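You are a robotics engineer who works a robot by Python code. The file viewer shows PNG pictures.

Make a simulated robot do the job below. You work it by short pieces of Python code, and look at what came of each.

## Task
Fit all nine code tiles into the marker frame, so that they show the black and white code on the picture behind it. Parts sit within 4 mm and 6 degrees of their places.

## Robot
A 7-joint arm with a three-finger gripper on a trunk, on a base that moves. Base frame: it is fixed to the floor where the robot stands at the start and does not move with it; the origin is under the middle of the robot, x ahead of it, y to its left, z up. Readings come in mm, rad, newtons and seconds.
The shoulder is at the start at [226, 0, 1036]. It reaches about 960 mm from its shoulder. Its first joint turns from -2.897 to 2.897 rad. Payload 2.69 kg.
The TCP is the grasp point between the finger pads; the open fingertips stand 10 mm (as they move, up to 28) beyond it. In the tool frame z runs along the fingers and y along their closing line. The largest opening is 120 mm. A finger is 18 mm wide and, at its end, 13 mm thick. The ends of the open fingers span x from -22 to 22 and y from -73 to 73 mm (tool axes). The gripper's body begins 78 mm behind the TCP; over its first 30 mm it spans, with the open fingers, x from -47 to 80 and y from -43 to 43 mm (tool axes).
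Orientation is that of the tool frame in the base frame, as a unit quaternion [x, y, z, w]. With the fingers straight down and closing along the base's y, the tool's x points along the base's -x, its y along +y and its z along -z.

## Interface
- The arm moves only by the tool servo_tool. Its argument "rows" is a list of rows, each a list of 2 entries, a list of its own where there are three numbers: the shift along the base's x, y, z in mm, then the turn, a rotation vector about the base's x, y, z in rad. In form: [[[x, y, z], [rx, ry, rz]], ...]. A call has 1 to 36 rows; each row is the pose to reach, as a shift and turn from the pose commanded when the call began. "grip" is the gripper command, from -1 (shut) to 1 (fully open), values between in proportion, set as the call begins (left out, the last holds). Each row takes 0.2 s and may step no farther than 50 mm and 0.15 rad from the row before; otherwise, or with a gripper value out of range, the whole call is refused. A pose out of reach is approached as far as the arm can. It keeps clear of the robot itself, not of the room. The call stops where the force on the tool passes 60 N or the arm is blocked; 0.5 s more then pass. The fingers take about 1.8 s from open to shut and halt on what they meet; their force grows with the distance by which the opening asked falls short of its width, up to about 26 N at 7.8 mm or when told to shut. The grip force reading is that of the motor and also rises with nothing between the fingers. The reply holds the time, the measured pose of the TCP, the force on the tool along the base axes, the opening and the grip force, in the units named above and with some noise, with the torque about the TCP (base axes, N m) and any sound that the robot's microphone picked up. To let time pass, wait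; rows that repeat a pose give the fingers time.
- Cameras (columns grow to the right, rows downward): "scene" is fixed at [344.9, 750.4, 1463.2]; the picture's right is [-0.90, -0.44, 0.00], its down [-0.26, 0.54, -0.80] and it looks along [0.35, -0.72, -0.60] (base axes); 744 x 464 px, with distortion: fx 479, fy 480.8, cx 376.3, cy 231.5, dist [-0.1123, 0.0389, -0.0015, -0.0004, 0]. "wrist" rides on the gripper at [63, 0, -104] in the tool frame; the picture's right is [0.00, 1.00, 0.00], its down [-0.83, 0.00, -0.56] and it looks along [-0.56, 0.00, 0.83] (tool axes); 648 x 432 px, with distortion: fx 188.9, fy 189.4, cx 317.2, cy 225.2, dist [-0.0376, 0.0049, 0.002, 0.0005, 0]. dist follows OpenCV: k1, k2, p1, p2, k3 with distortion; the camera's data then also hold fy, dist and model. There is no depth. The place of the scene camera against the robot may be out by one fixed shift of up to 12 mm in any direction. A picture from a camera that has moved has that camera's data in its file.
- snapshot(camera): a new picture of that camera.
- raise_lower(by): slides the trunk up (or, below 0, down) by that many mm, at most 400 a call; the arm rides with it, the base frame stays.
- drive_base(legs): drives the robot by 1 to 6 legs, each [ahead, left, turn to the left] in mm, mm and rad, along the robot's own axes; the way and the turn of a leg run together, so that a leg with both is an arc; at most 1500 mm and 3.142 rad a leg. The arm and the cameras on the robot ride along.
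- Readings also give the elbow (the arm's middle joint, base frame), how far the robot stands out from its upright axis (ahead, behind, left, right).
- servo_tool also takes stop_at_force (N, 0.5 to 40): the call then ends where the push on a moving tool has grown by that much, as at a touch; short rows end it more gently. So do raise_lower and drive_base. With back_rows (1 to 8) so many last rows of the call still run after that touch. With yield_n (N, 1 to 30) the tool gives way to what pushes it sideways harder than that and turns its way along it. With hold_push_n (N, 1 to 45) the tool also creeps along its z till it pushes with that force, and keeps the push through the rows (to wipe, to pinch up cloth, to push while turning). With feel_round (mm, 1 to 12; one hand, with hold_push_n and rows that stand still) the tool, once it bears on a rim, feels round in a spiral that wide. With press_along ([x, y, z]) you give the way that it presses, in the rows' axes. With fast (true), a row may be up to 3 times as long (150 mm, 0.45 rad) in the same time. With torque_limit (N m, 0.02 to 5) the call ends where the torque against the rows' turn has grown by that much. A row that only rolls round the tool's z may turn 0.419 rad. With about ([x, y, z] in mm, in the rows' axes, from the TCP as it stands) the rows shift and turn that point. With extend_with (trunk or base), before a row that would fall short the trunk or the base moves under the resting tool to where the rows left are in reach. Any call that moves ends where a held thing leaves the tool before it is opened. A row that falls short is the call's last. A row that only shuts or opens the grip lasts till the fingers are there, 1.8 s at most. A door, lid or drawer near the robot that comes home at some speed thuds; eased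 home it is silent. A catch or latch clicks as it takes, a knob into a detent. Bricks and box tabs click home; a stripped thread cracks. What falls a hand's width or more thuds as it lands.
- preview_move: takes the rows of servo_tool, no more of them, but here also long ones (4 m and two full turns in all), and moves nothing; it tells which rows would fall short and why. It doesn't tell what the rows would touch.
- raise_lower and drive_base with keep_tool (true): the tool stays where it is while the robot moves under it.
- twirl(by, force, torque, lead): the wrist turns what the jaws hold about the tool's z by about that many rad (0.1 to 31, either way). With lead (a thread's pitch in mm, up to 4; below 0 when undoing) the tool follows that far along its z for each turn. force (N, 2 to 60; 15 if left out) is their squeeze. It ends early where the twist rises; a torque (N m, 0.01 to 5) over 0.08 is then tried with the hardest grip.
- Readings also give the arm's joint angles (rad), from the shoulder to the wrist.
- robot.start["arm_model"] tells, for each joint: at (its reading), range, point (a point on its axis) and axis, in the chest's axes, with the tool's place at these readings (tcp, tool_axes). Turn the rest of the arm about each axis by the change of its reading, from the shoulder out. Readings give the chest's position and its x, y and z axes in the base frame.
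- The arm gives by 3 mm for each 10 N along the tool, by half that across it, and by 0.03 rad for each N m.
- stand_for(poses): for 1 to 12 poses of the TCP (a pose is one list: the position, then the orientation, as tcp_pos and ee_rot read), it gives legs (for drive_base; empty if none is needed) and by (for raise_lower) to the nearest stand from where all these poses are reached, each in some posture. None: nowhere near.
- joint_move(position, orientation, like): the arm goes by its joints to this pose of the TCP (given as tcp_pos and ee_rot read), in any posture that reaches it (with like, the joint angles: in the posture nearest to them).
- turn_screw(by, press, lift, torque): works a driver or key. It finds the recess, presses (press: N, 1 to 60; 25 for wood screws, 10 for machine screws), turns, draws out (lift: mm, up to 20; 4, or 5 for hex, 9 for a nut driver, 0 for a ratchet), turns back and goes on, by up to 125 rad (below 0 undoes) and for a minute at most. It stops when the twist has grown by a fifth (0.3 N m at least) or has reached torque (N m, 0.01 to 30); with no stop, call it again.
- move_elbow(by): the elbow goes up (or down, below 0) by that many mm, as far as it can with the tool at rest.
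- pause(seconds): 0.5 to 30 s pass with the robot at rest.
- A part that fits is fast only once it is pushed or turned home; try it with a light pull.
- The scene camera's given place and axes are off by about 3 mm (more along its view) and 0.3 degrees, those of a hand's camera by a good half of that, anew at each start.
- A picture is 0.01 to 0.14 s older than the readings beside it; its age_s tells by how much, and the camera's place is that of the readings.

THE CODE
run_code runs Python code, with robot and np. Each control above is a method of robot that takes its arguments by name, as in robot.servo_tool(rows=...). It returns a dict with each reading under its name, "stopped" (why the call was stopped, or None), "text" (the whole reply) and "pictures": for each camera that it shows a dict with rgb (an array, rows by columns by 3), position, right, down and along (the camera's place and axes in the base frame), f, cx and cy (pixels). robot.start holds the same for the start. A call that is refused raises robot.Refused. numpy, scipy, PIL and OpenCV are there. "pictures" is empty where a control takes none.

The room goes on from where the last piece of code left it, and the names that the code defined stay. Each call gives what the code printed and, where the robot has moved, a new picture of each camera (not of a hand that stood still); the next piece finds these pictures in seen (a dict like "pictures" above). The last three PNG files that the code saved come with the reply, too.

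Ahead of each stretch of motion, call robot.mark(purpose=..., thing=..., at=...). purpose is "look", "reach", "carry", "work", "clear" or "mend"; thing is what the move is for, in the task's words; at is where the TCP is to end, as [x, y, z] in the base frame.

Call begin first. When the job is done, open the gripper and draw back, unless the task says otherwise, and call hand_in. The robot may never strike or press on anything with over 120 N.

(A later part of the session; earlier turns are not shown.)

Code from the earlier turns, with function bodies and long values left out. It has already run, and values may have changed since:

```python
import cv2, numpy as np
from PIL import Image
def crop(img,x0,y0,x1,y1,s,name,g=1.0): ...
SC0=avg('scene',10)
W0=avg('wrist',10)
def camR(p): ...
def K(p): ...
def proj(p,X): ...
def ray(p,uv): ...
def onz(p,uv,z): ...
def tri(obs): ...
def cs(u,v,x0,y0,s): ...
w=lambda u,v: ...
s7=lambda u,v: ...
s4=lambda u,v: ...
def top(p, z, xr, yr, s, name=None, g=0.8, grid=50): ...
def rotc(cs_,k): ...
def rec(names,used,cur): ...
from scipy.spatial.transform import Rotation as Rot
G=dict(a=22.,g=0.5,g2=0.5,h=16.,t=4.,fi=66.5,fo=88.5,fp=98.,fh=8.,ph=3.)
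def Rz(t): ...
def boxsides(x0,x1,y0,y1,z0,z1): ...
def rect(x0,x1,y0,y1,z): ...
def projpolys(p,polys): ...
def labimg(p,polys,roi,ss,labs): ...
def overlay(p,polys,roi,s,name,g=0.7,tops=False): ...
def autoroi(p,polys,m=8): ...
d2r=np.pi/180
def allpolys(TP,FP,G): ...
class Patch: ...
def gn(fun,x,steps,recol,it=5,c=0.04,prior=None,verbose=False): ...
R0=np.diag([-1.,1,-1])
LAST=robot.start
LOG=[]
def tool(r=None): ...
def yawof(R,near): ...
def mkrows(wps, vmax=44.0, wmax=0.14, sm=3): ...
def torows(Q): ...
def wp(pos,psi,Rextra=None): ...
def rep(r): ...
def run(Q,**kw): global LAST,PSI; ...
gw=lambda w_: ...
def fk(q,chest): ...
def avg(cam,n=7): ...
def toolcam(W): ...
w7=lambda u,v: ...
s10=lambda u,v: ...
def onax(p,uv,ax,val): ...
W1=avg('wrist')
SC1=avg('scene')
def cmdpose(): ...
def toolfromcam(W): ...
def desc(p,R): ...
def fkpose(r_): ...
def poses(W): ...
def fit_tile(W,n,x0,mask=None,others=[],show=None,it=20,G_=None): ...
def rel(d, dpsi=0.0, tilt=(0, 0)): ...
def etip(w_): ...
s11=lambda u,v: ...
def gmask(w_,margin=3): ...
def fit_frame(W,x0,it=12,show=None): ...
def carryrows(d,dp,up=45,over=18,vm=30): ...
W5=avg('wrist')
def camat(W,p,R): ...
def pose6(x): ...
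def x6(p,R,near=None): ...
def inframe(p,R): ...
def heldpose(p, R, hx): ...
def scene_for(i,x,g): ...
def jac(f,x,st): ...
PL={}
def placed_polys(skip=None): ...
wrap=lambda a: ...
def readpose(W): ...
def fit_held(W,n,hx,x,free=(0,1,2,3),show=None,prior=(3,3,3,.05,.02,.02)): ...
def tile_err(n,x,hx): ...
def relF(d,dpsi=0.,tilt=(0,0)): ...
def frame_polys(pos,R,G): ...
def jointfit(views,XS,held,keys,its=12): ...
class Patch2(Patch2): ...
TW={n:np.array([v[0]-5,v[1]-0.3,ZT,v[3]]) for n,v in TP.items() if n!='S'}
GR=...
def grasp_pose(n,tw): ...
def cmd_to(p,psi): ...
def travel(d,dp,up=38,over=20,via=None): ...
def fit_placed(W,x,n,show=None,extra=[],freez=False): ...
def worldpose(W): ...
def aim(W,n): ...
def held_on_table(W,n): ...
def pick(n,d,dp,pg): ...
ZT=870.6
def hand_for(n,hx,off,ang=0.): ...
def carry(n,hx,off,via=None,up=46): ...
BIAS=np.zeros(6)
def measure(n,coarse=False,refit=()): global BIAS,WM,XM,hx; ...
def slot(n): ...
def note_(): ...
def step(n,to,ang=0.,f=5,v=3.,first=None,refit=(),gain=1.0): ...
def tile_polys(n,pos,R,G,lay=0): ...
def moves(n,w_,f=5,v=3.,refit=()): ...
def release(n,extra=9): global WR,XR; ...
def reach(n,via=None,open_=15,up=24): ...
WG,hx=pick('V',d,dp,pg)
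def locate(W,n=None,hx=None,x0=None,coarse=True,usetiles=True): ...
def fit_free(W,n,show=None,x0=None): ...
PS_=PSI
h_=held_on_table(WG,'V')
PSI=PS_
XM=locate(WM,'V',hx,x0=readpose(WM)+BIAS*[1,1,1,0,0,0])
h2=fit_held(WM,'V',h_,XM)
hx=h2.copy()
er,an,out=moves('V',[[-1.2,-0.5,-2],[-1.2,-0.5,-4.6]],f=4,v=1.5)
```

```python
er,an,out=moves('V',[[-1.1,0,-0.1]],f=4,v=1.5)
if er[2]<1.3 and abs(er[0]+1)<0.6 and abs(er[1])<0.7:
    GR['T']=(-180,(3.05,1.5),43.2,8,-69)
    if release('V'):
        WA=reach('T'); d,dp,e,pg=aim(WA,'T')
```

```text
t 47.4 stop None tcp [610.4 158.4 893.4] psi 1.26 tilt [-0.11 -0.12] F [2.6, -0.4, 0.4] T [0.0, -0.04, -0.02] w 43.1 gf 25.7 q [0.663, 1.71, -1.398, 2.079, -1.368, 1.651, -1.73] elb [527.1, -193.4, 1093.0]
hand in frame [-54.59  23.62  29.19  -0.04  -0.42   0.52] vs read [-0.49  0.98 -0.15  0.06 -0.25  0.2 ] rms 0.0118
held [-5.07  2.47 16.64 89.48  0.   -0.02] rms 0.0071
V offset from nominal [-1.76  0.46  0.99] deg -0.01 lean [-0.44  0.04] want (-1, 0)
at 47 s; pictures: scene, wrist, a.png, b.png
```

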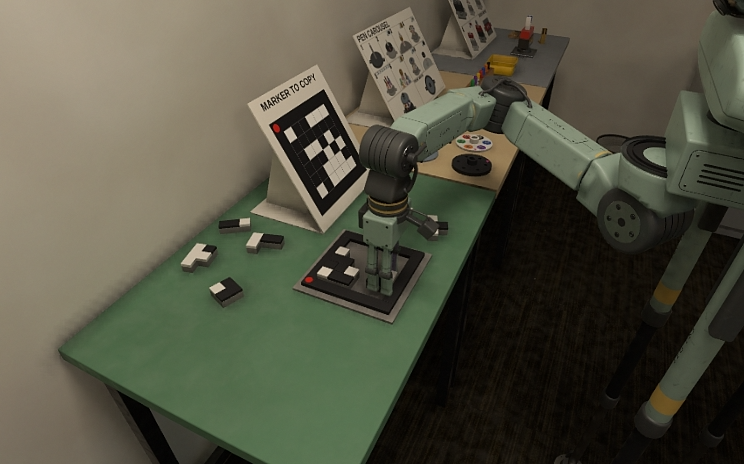

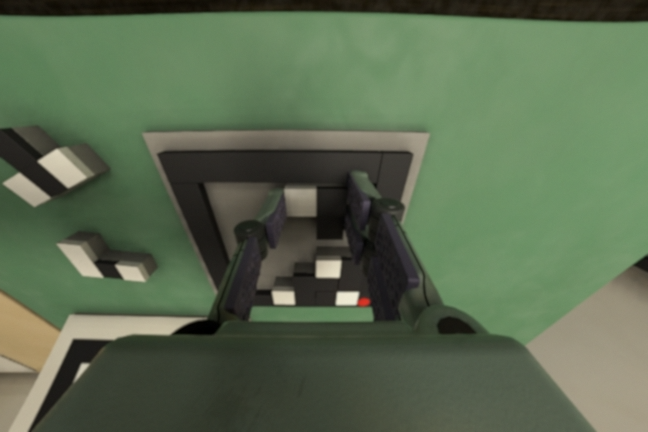

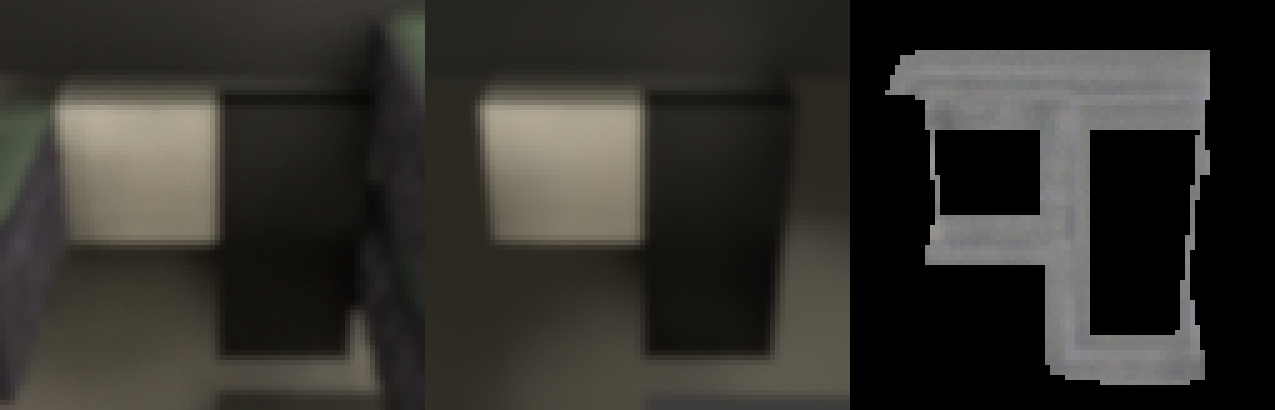

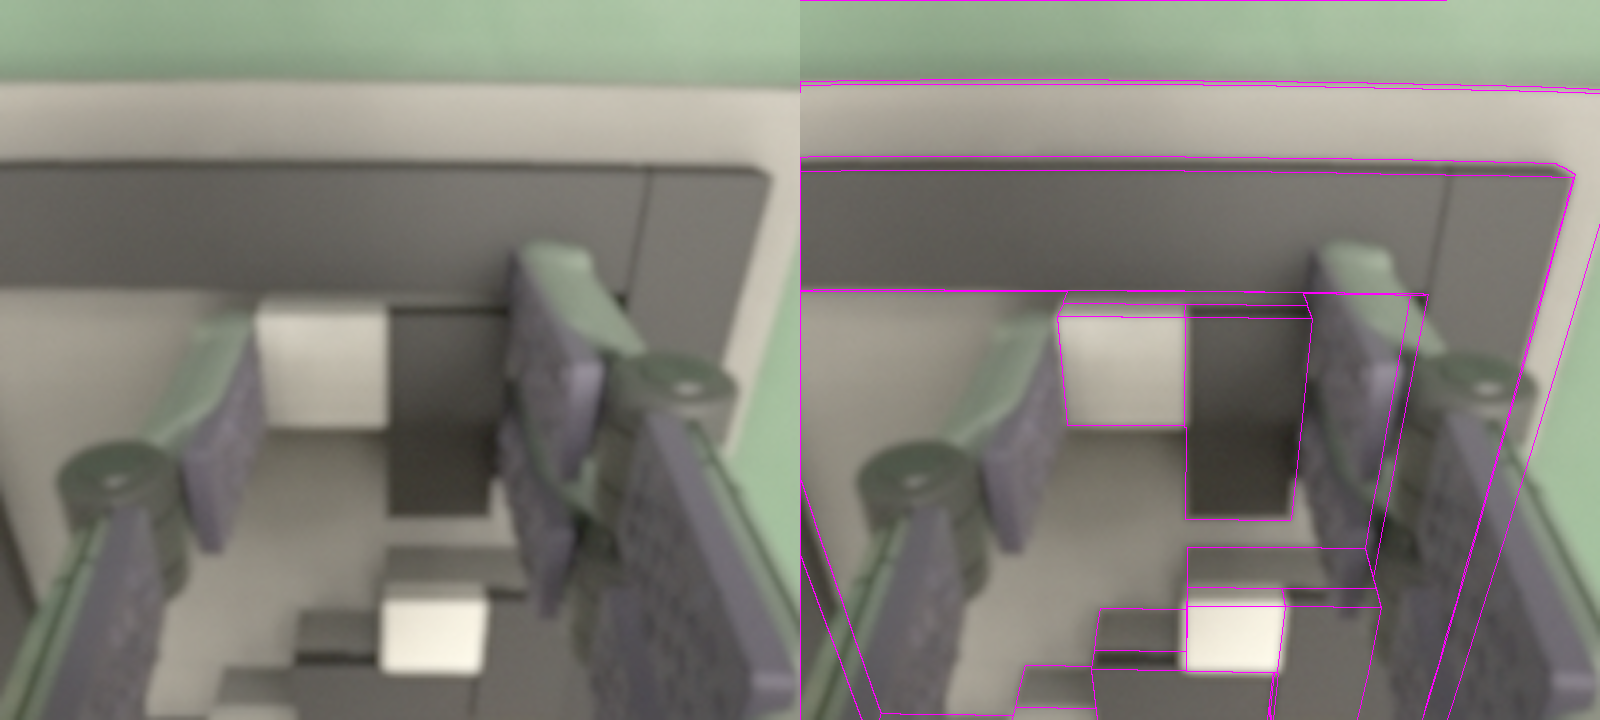

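```python
GR['T']=(-180,(3.05,1.5),43.2,8,-69)
if release('V'):
    WA=reach('T'); d,dp,e,pg=aim(WA,'T')
```

```text
V offset from nominal [-1.76  0.46  0.99] deg -0.01 lean [-0.44  0.04] want (-1, 0)
t 49.5 stop None tcp [610.2 159.  911.6] psi 1.83 tilt [-0.11 -0.35] F [0.1, 0.0, 0.6] T [-0.02, 0.0, -0.02] w 52.8 gf 0.1 q [0.66, 1.733, -1.361, 2.065, -1.332, 1.676, -1.74] elb [528.0, -189.0, 1104.6]
hand in frame [-55.25  24.79  48.03  -0.15  -0.57   1.01] vs read [-1.35  1.85  0.19 -0.05 -0.27  0.16] rms 0.0128
placed V [-1.56  0.5   0.  ] 0.05 rms 0.0083
placed V [-1.89  0.55  0.82] 0.01 rms 0.007
14 every row is in reach
t 52.7 stop None tcp [586.9 -48.9 912.8] psi -67.73 tilt [-0.13  0.22] F [-0.2, 0.0, 0.4] T [0.01, -0.01, 0.0] w 58.4 gf 0.0 q [1.281, 1.756, -1.328, 2.225, -1.272, 1.649, -0.981] elb [360.7, -325.8, 1110.8]
still? 9.0
T at [592.1 -42.2 871. ] z fit 871.3 deg 22.03 moved [1.1 3. ] -0.1 rms 0.0074
move [  0.56   3.33 -22.97] -0.07
at 53 s; pictures: scene, wrist, a.png
```

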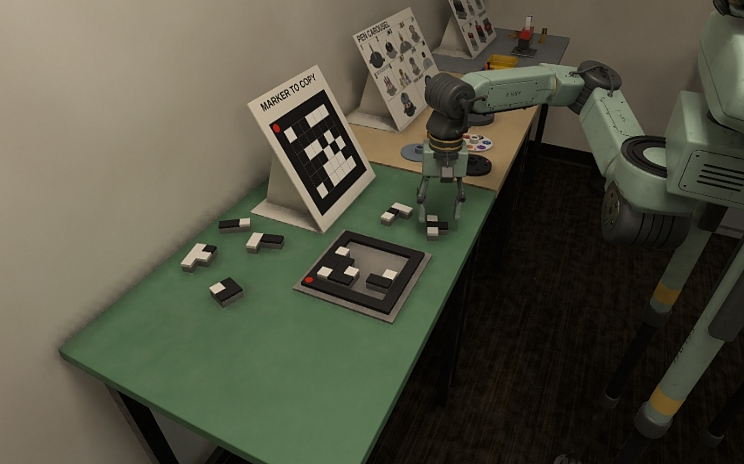

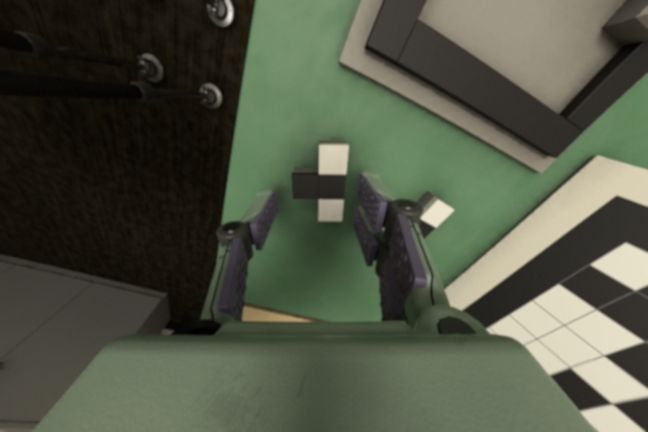

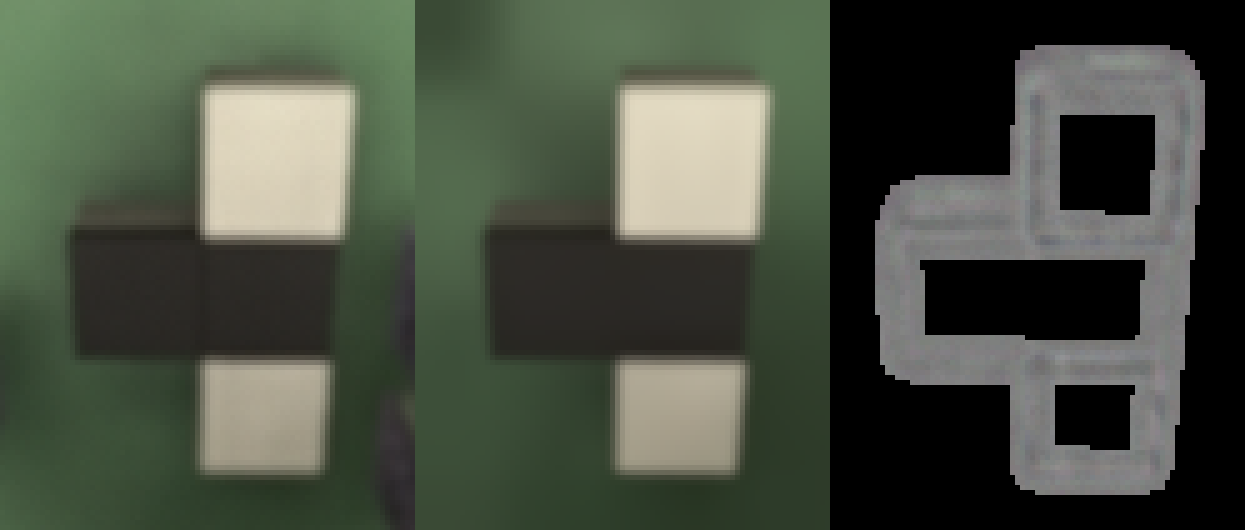

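```python
PL['V'][0]+=0.16
def held_on_table(W,n):
    p,R=worldpose(W); pg,psi=grasp_pose(n,TW[n]); x0=TW[n].copy(); x0[:2]+=(R[:,1]*((p-pg)@R[:,1]))[:2]
    x,e=fit_free(W,n,'a.png',x0)
    Rt=Rz(x[3]); y=x[3]-yawof(R,PSI); ev=Rot.from_matrix(R.T@Rt@Rz(-y)@R0).as_rotvec()
    h=np.r_[R.T@(x[:3]-p),y,0,ev[1]]; print('held',(h*[1,1,1,57.3,57.3,57.3]).round(2),'depth',round(etip(W['w'])-h[2],1)); return h
WG,hx=pick('T',d+[0,0,0.5],dp,pg)
assert abs(LAST['gripper_width']-43.2)<1.5 and LAST['grasp_force']>12 and abs(hx[0]-1)<2.5
r=carry('T',hx,[-0.5,-1.5,24])
er,an,out=measure('T',True,['U','S','V']); note_(); fit_held(WM,'T',hx,XM)
```

```text
t 54.2 stop None tcp [586.1 -46.8 889. ] psi -67.57 tilt [-0.03  0.16] F [-0.9, -0.3, 0.0] T [-0.01, 0.0, -0.01] w 58.4 gf 0.0 q [1.274, 1.733, -1.381, 2.246, -1.325, 1.618, -0.967] elb [359.5, -327.3, 1102.3]
t 55.2 stop None tcp [586.1 -46.7 889. ] psi -67.57 tilt [-0.03  0.16] F [-1.0, -0.7, 0.2] T [-0.01, 0.0, 0.0] w 43.2 gf 21.2 q [1.274, 1.733, -1.381, 2.246, -1.325, 1.618, -0.967] elb [359.5, -327.3, 1102.3]
T at [590.7 -42.7 870.5] z fit 870.5 deg 22.44 moved [-1.4 -0.5] 0.4 rms 0.0069
held [ 1.54  4.33 19.06 89.93  0.   -0.  ] depth 7.7
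20 every row is in reach
t 59.6 stop None tcp [652.  157.1 919. ] psi -179.08 tilt [-0.23 -0.12] F [0.0, -0.6, 0.0] T [0.03, 0.0, 0.0] w 43.2 gf 20.9 q [0.649, 1.876, -1.468, 1.927, -1.251, 1.562, 1.274] elb [520.5, -175.9, 1147.3]
hand in frame [ -13.     20.07   55.34   -0.86   -0.07 -179.93] vs read [-0.15 -0.47  0.05 -0.62  0.01  0.1 ] rms 0.0097
held [ 1.48  4.4  19.06 89.93  0.   -0.  ] rms 0.0174
placed U [1.07 0.92 0.  ] -0.27 rms 0.0105
placed S [0.22 0.06 0.  ] -0.05 rms 0.01
placed V [-0.73  0.74  0.  ] -0.22 rms 0.0096
T offset from nominal [-0.49 -1.12 24.75] deg 0.01 lean [-0.07  0.86] want (0, 0)
held [ 1.48  4.42 19.04 89.96  0.   -0.  ] rms 0.0177
at 60 s; pictures: scene, wrist, a.png, b.png
```

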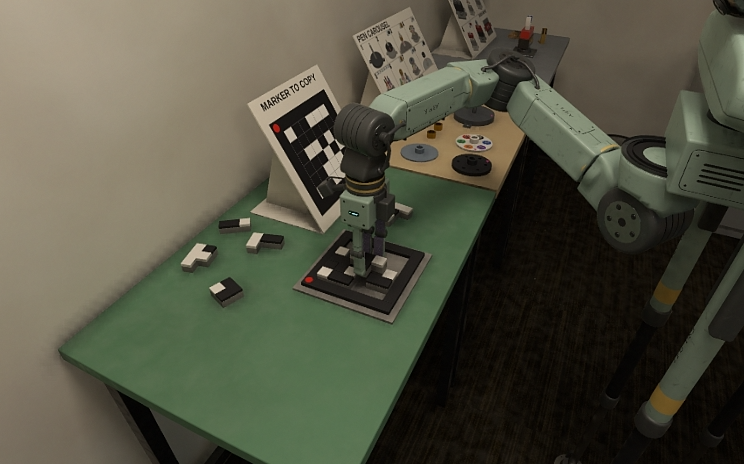

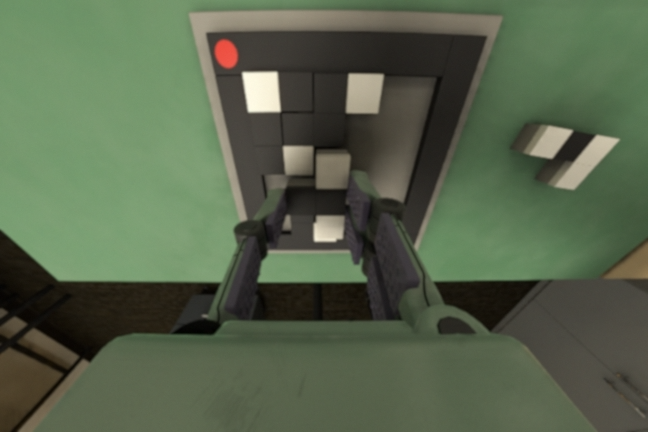

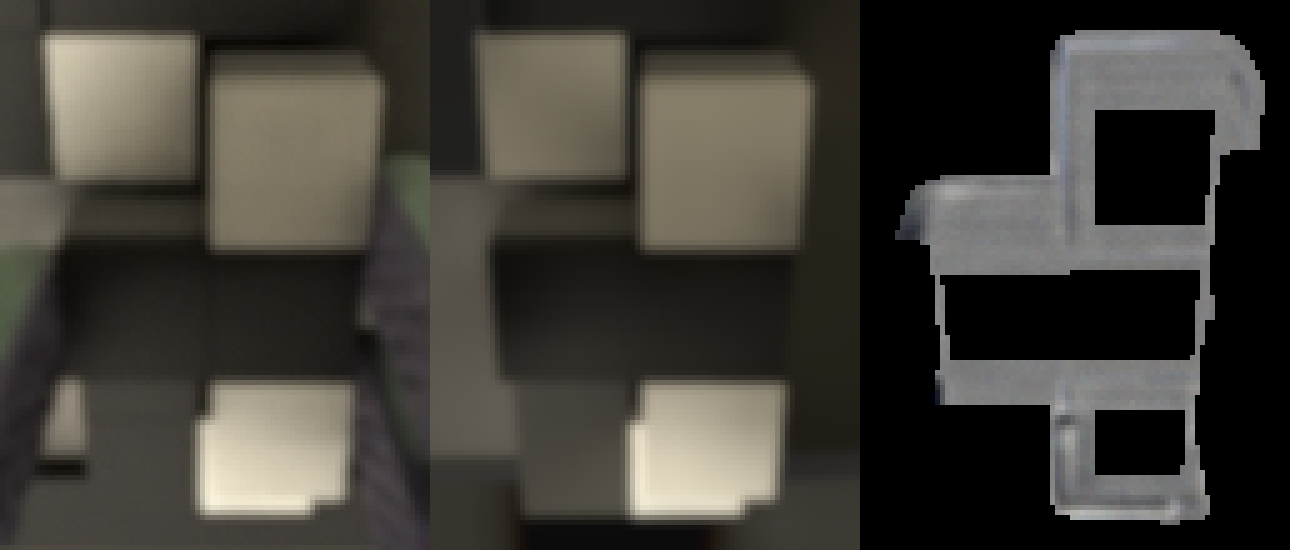

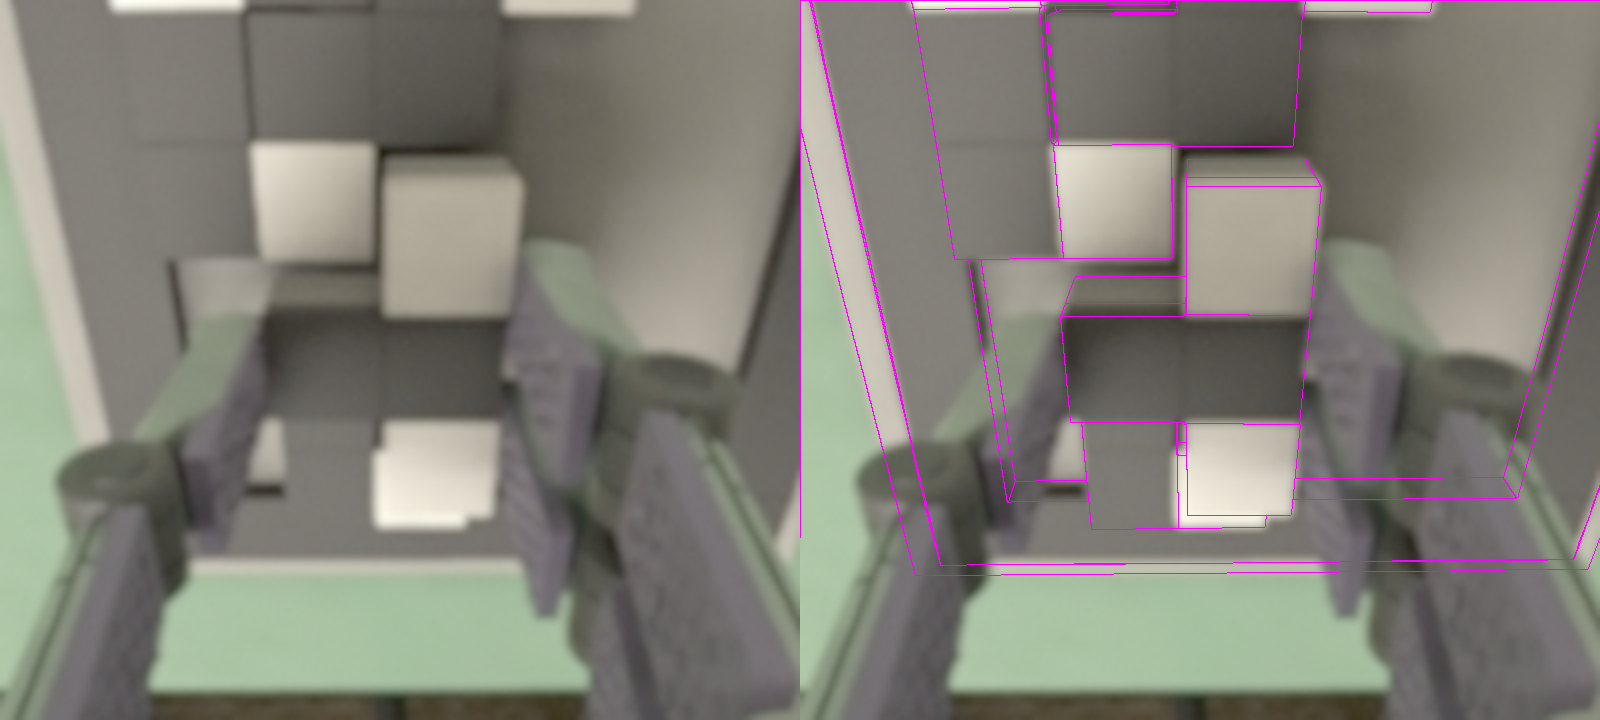

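```python
er,an,out=moves('T',[[0.1,0,-8],[0.2,0.7,-21]],f=4,v=4)
```

```text
t 61.3 stop None tcp [650.6 157.7 897.8] psi -179.08 tilt [-0.23 -0.23] F [1.2, 0.7, -0.1] T [0.01, -0.04, -0.03] w 43.2 gf 20.5 q [0.648, 1.855, -1.504, 1.946, -1.286, 1.531, 1.286] elb [521.3, -178.7, 1138.1]
hand in frame [ -13.26   20.53   34.29   -0.85    0.   -179.89] vs read [ 1.26 -0.65  0.11 -0.65  0.2   0.13] rms 0.0105
held [ 1.45  4.37 19.08 89.84  0.   -0.  ] rms 0.0108
T offset from nominal [-0.8  -0.62  3.68] deg -0.04 lean [0.01 0.85] want (0, 0)
at 61 s; pictures: scene, wrist, a.png, b.png
```

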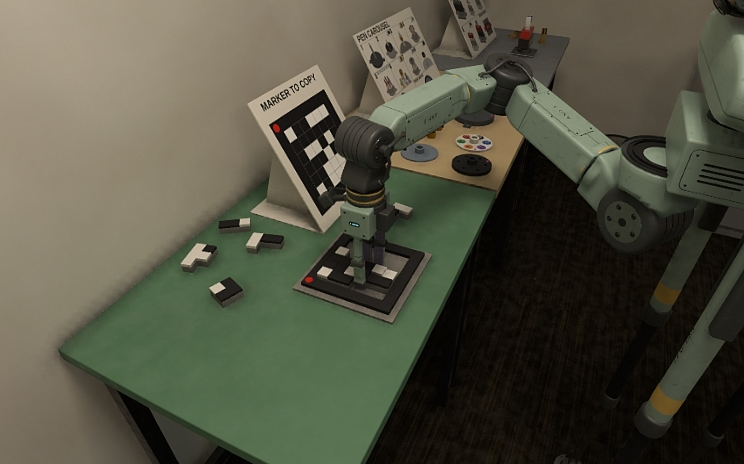

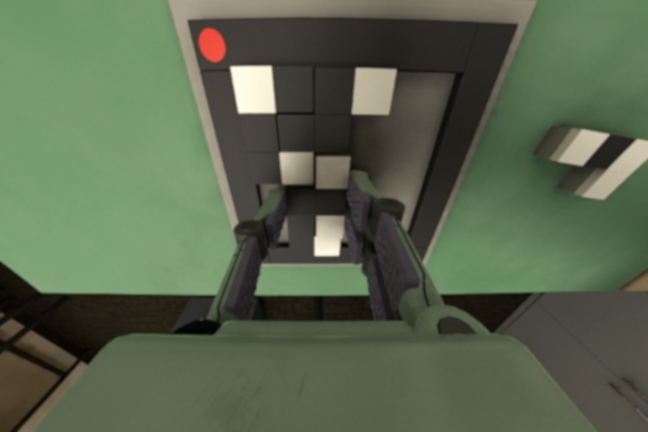

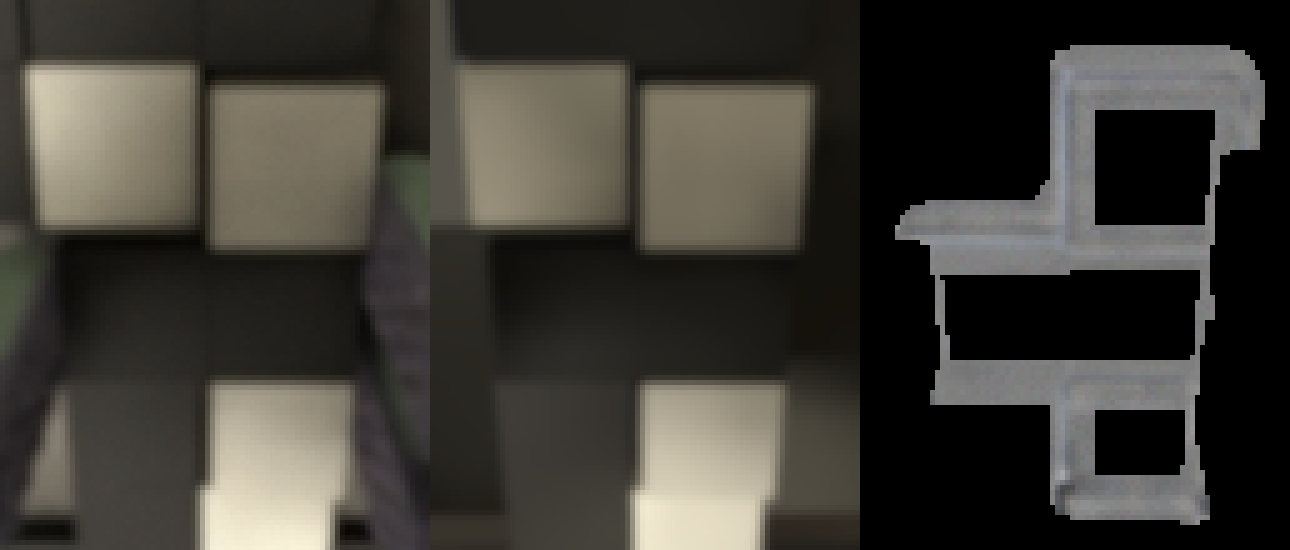

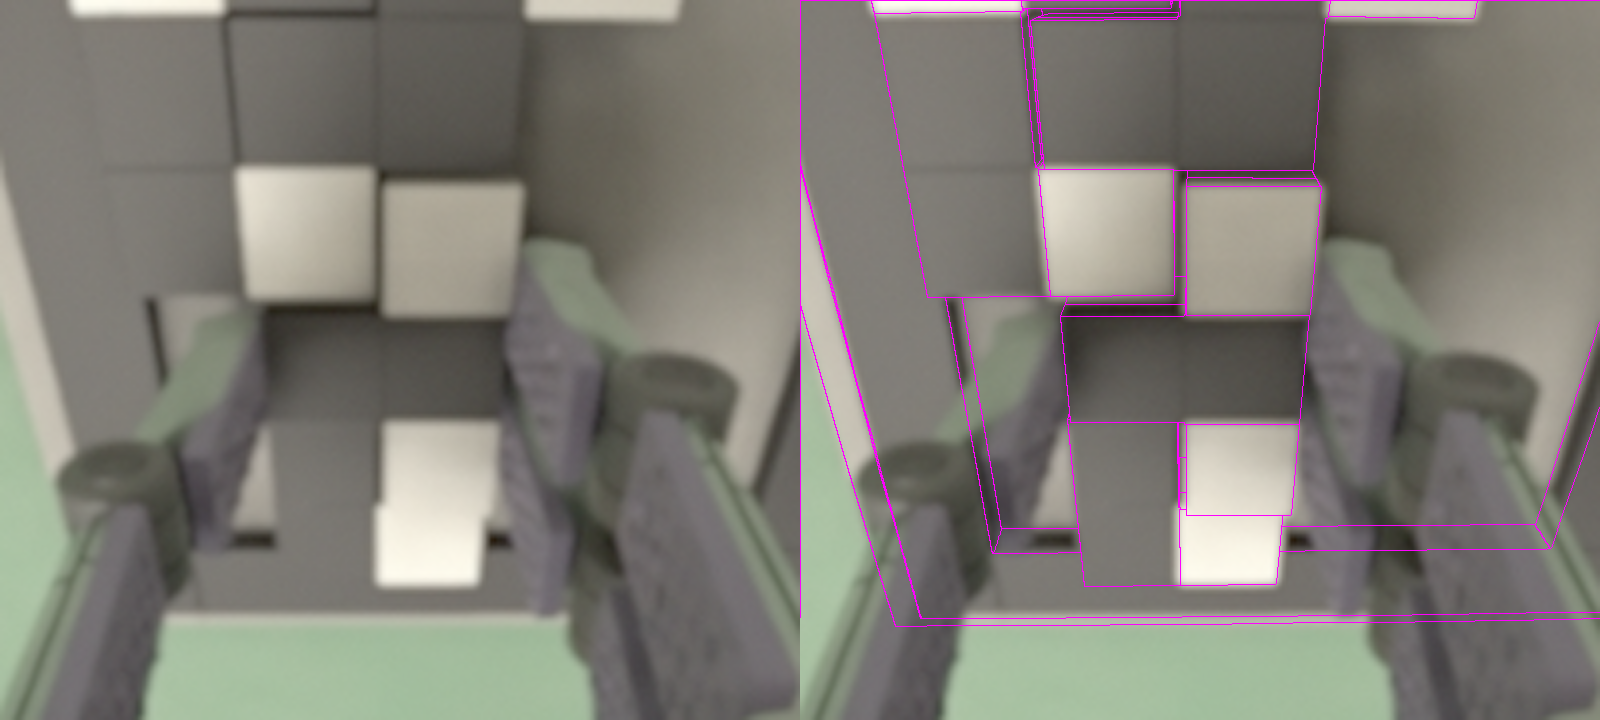

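```python
er,an,out=moves('T',[[0.3,0.9,-2],[0.3,0.9,-4.0]],f=4,v=1.5)
if er[2]<1.3 and -0.2<er[1]<1.0:
    print(release('T'))
    for m in 'USV': fit_placed(WR,XR,m)
SCa=avg('scene'); crop(SCa['rgb'],290,40,560,320,4,'a.png',0.7); print(LAST['text'])
```

```text
t 62.7 stop stopped in row 4: the force on the tool changed by as much as was asked; the commanded pose now lies on the row's line, as far along as the tool got tcp [650.3 159.7 896.2] psi -179.08 tilt [-0.23 -0.12] F [0.5, -0.4, 1.0] T [0.05, -0.03, -0.03] w 43.2 gf 21.1 q [0.642, 1.852, -1.51, 1.946, -1.29, 1.527, 1.288] elb [525.5, -181.5, 1142.7]
hand in frame [ -13.22   21.93   31.28   -0.81    0.01 -179.84] vs read [ 0.96 -0.91 -0.96 -0.59  0.1   0.2 ] rms 0.0116
held [ 1.4   4.31 19.15 89.81  0.   -0.  ] rms 0.0095
T offset from nominal [-0.81  0.86  0.59] deg -0.02 lean [0.02 0.81] want (0, 0)
T offset from nominal [-0.81  0.86  0.59] deg -0.02 lean [0.02 0.81] want (0, 0)
t 65.1 stop None tcp [650.8 158.2 914.2] psi -179.08 tilt [-0.23 -0.12] F [-0.1, 0.1, 0.7] T [0.03, -0.01, -0.01] w 51.4 gf 0.1 q [0.646, 1.873, -1.478, 1.932, -1.258, 1.552, 1.278] elb [521.3, -178.3, 1145.3]
hand in frame [ -13.16   21.25   50.17   -0.73   -0.05 -179.88] vs read [ 0.97 -0.35 -0.22 -0.54  0.05  0.15] rms 0.0121
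placed T [-0.95  0.77  0.  ] -0.09 rms 0.0108
placed T [-0.64  0.82  0.95] -0.03 rms 0.0096
True
placed U [1.12 0.89 0.  ] -0.38 rms 0.0099
placed S [ 0.28 -0.04  0.  ] -0.17 rms 0.0114
placed V [-0.75  0.65  0.  ] -0.05 rms 0.0091
t: 65.1
tcp_pos: [650.8, 158.2, 914.2]
ee_rot: [1.0, 0.008, 0.001, 0.002]
contact_force: [-0.1, 0.1, 0.7]
ft_torque: [0.03, -0.01, -0.01]
gripper_width: 51.4
grasp_force: 0.1
joint angles: [0.646, 1.873, -1.478, 1.932, -1.258, 1.552, 1.278]
elbow: [521.3, -178.3, 1145.3]
joints allow a turn about the tool's z of: [1.745, -4.363]
trunk travel left (down, up): [-614.0, 0.0]
robot x, y, heading: [0.1, 1.8, -0.004]
stands out: [738.0, 306.0, 306.0, 306.0]
chest position: [125.9, -0.1, 1036.6]
chest axes: [[1.0, 0.0, 0.0001], [0.0, 1.0, 0.0], [-0.0001, 0.0, 1.0]]
at 65 s; pictures: scene, wrist, b.png, a.png
```

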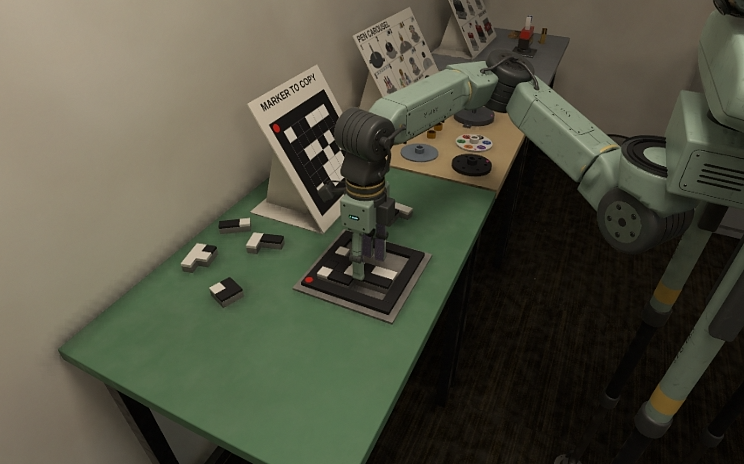

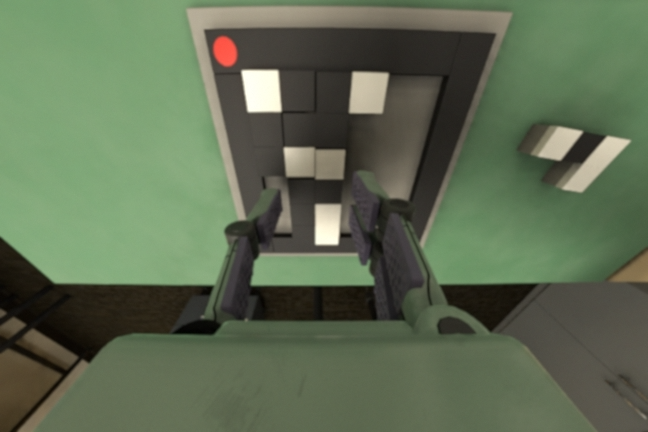

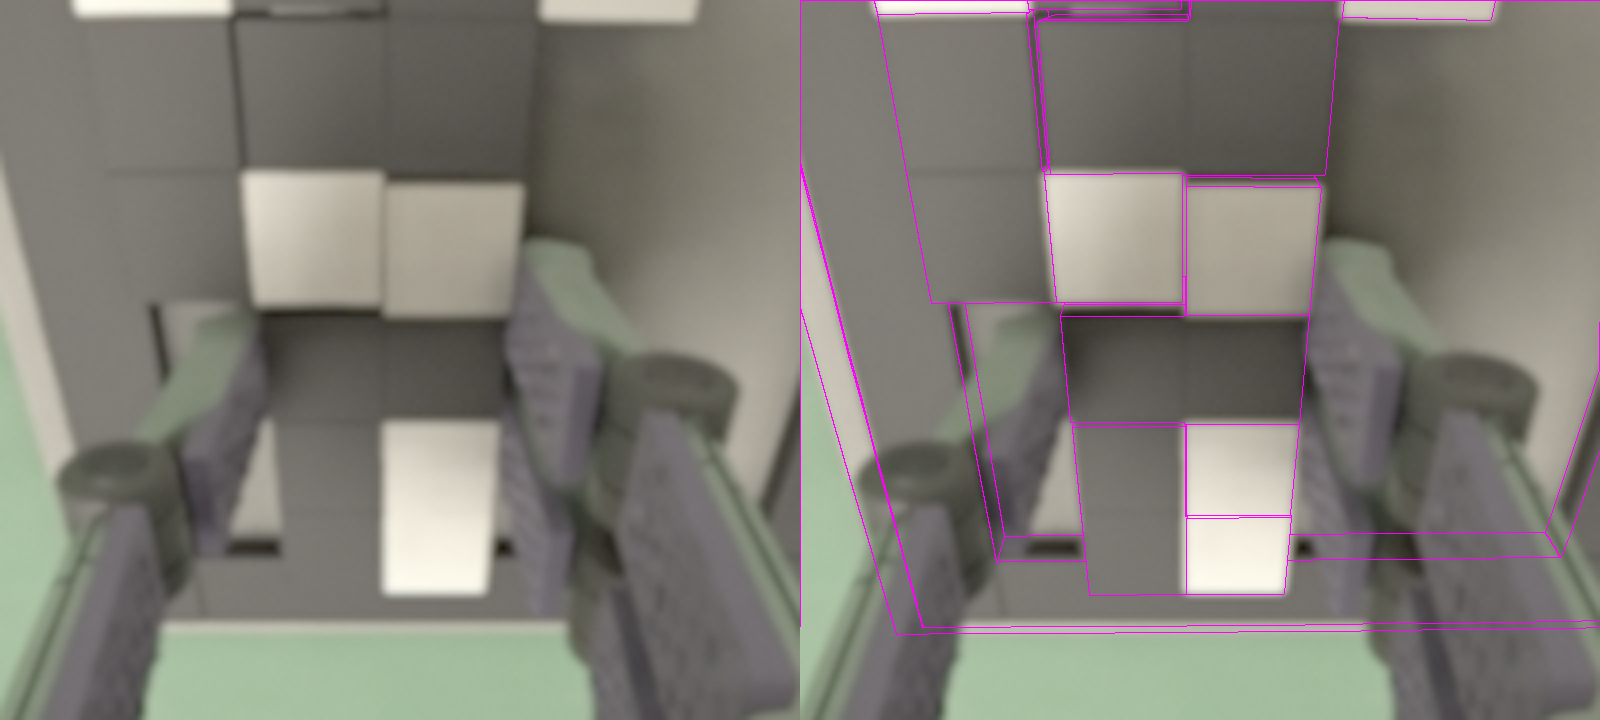

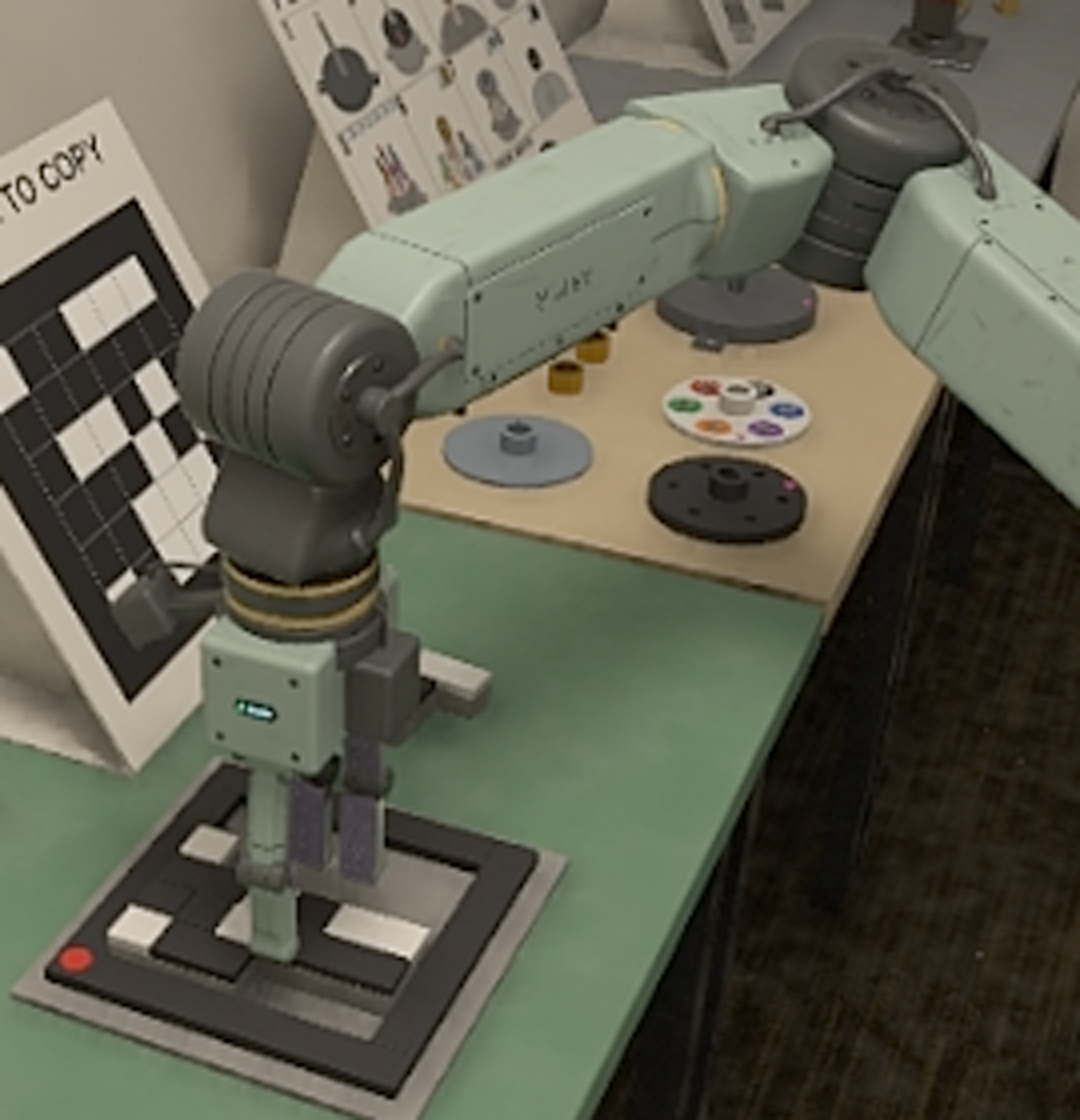

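```python
crop(W0['rgb'],560,160,648,260,8,'a.png',0.45)
crop(SC0['rgb'],150,420,260,464,10,'b.png',0.4)
for v in (200,204,208,212): print(v,onz(W0,[(635,v)],0))
for uv in [(205,462),(215,462),(225,462),(235,462)]: print(uv,onz(SC0,[uv],0))
# wrist size overlay
q1=LOG[0][2]['joint angles']; pts,axs,t_=fk(q1,np.array([126.1,0.3,1036.5])); sh=np.array([5,0,-2.5])
im=cv2.resize(SC1['rgb'][100:400,270:470],None,fx=4,fy=4,interpolation=cv2.INTER_CUBIC); im=(255*(np.clip(im,0,255)/255)**0.7).astype(np.uint8)
def dr(P,col): cv2.polylines(im,[((proj(SC1,np.array(P)+sh)-[270,100]+.5)*4).astype(np.int32)],True,col,1)
a=axs[5]; u=np.cross(a,[0,0,1]); u/=np.linalg.norm(u); v=np.cross(a,u); tt=np.linspace(0,6.28,40)[:,None]
for s_ in (-40,40): dr(pts[5]+s_*a+38*(u*np.cos(tt)+v*np.sin(tt)),(255,0,255))
p,R=W1['tool']
for z in (-78,-135): dr([p+R@[x,y,z] for x,y in ((-28,-43),(28,-43),(28,43),(-28,43))],(0,255,255))
Image.fromarray(im).save('c.png')
print(tri([(SC0,cs(556,1103,230,50,6)),(camat(W5,*worldpose(W5)),np.array([184,75.5]))]))
print(onz(camat(W5,*worldpose(W5)),[(184,75.5),(5,81)],852))
```

```text
200 [[ 983.243 2243.327    0.   ]]
204 [[1016.989 2277.119    0.   ]]
208 [[1051.677 2311.87     0.   ]]
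212 [[1087.349 2347.62     0.   ]]
(205, 462) [[1158.228  328.41     0.   ]]
(215, 462) [[1129.734  313.261    0.   ]]
(225, 462) [[1101.282  298.197    0.   ]]
(235, 462) [[1072.866  283.216    0.   ]]
(array([803.801,  69.351, 849.047]), [array([1.07, 0.67]), array([-4.14,  0.53])])
[[799.046  69.321 852.   ]
 [929.523  72.328 852.   ]]
at 65 s; pictures: a.png, b.png, c.png
```

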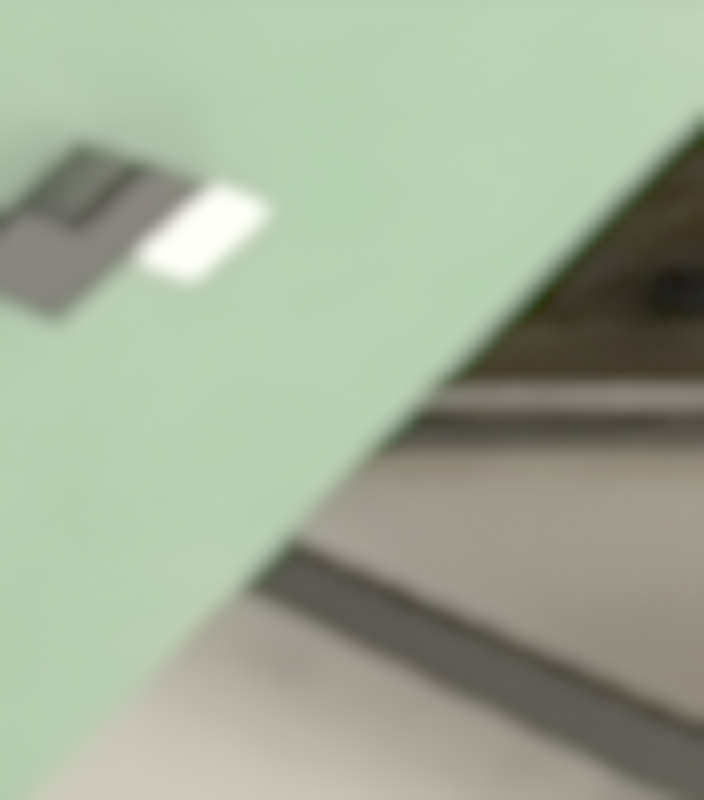

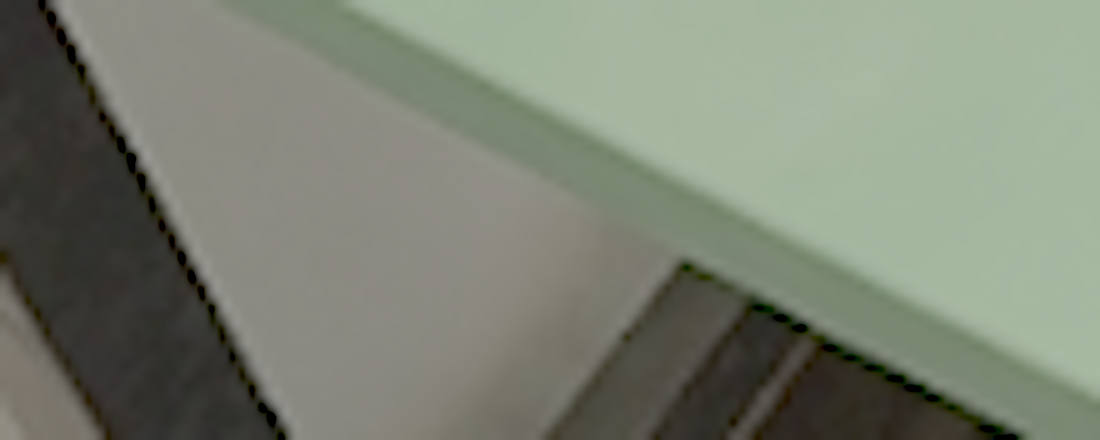

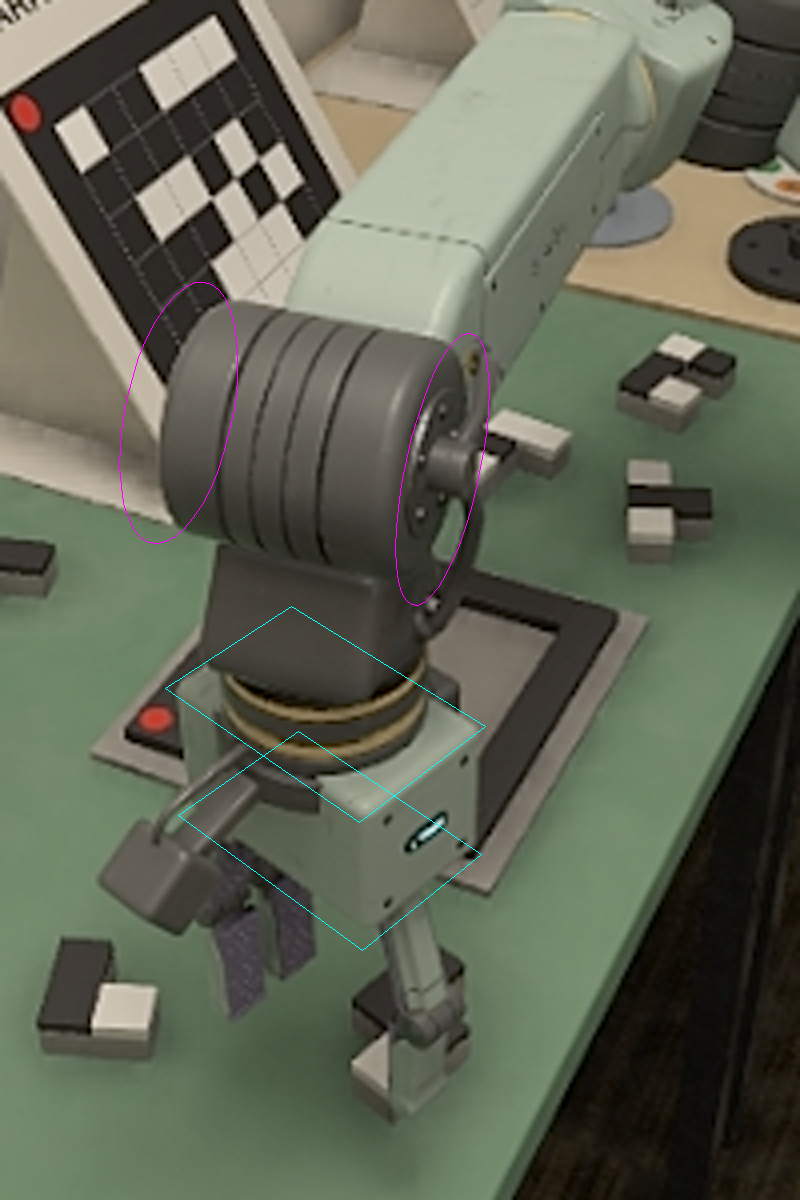

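```python
print(onz(W5,[(490,272),(530,217)],0)); print(onz(W1,[(80,147),(2,66),(211,197),(247,183)],0))
print(onz(WR,[(548,287),(500,335),(205,300),(255,300)],0))
a=top(W1,0,(-700,700),(-400,1500),0.6,None,0.5,200); b=top(W5,0,(-700,700),(-400,1500),0.6,None,0.5,200)
Image.fromarray(a).save('a.png'); Image.fromarray(b).save('b.png')
def quat(psi): return [float(v) for v in Rot.from_matrix(Rz(psi*d2r)@R0).as_quat()]
print(robot.stand_for(poses=[[981,139,889]+quat(-54),[981,139,940]+quat(-54),[977,253,940]+quat(-76),[632,191,895]+quat(-89),[688,-53,889]+quat(-96)])['text'])
```

```text
[[-701.262 1163.899    0.   ]
 [-691.941  651.428    0.   ]]
[[-678.132  606.876    0.   ]
 [-690.974  962.5      0.   ]
 [-159.479  139.371    0.   ]
 [  91.689  155.351    0.   ]]
[[ -570.063 -1908.659     0.   ]
 [-1399.007 -1949.56      0.   ]
 [ -787.385  1132.898    -0.   ]
 [ -770.439   677.922     0.   ]]
legs: [[225.0, 75.0, 0.0]]
by: -100.0
at 65 s; pictures: scene, wrist, a.png, b.png
```

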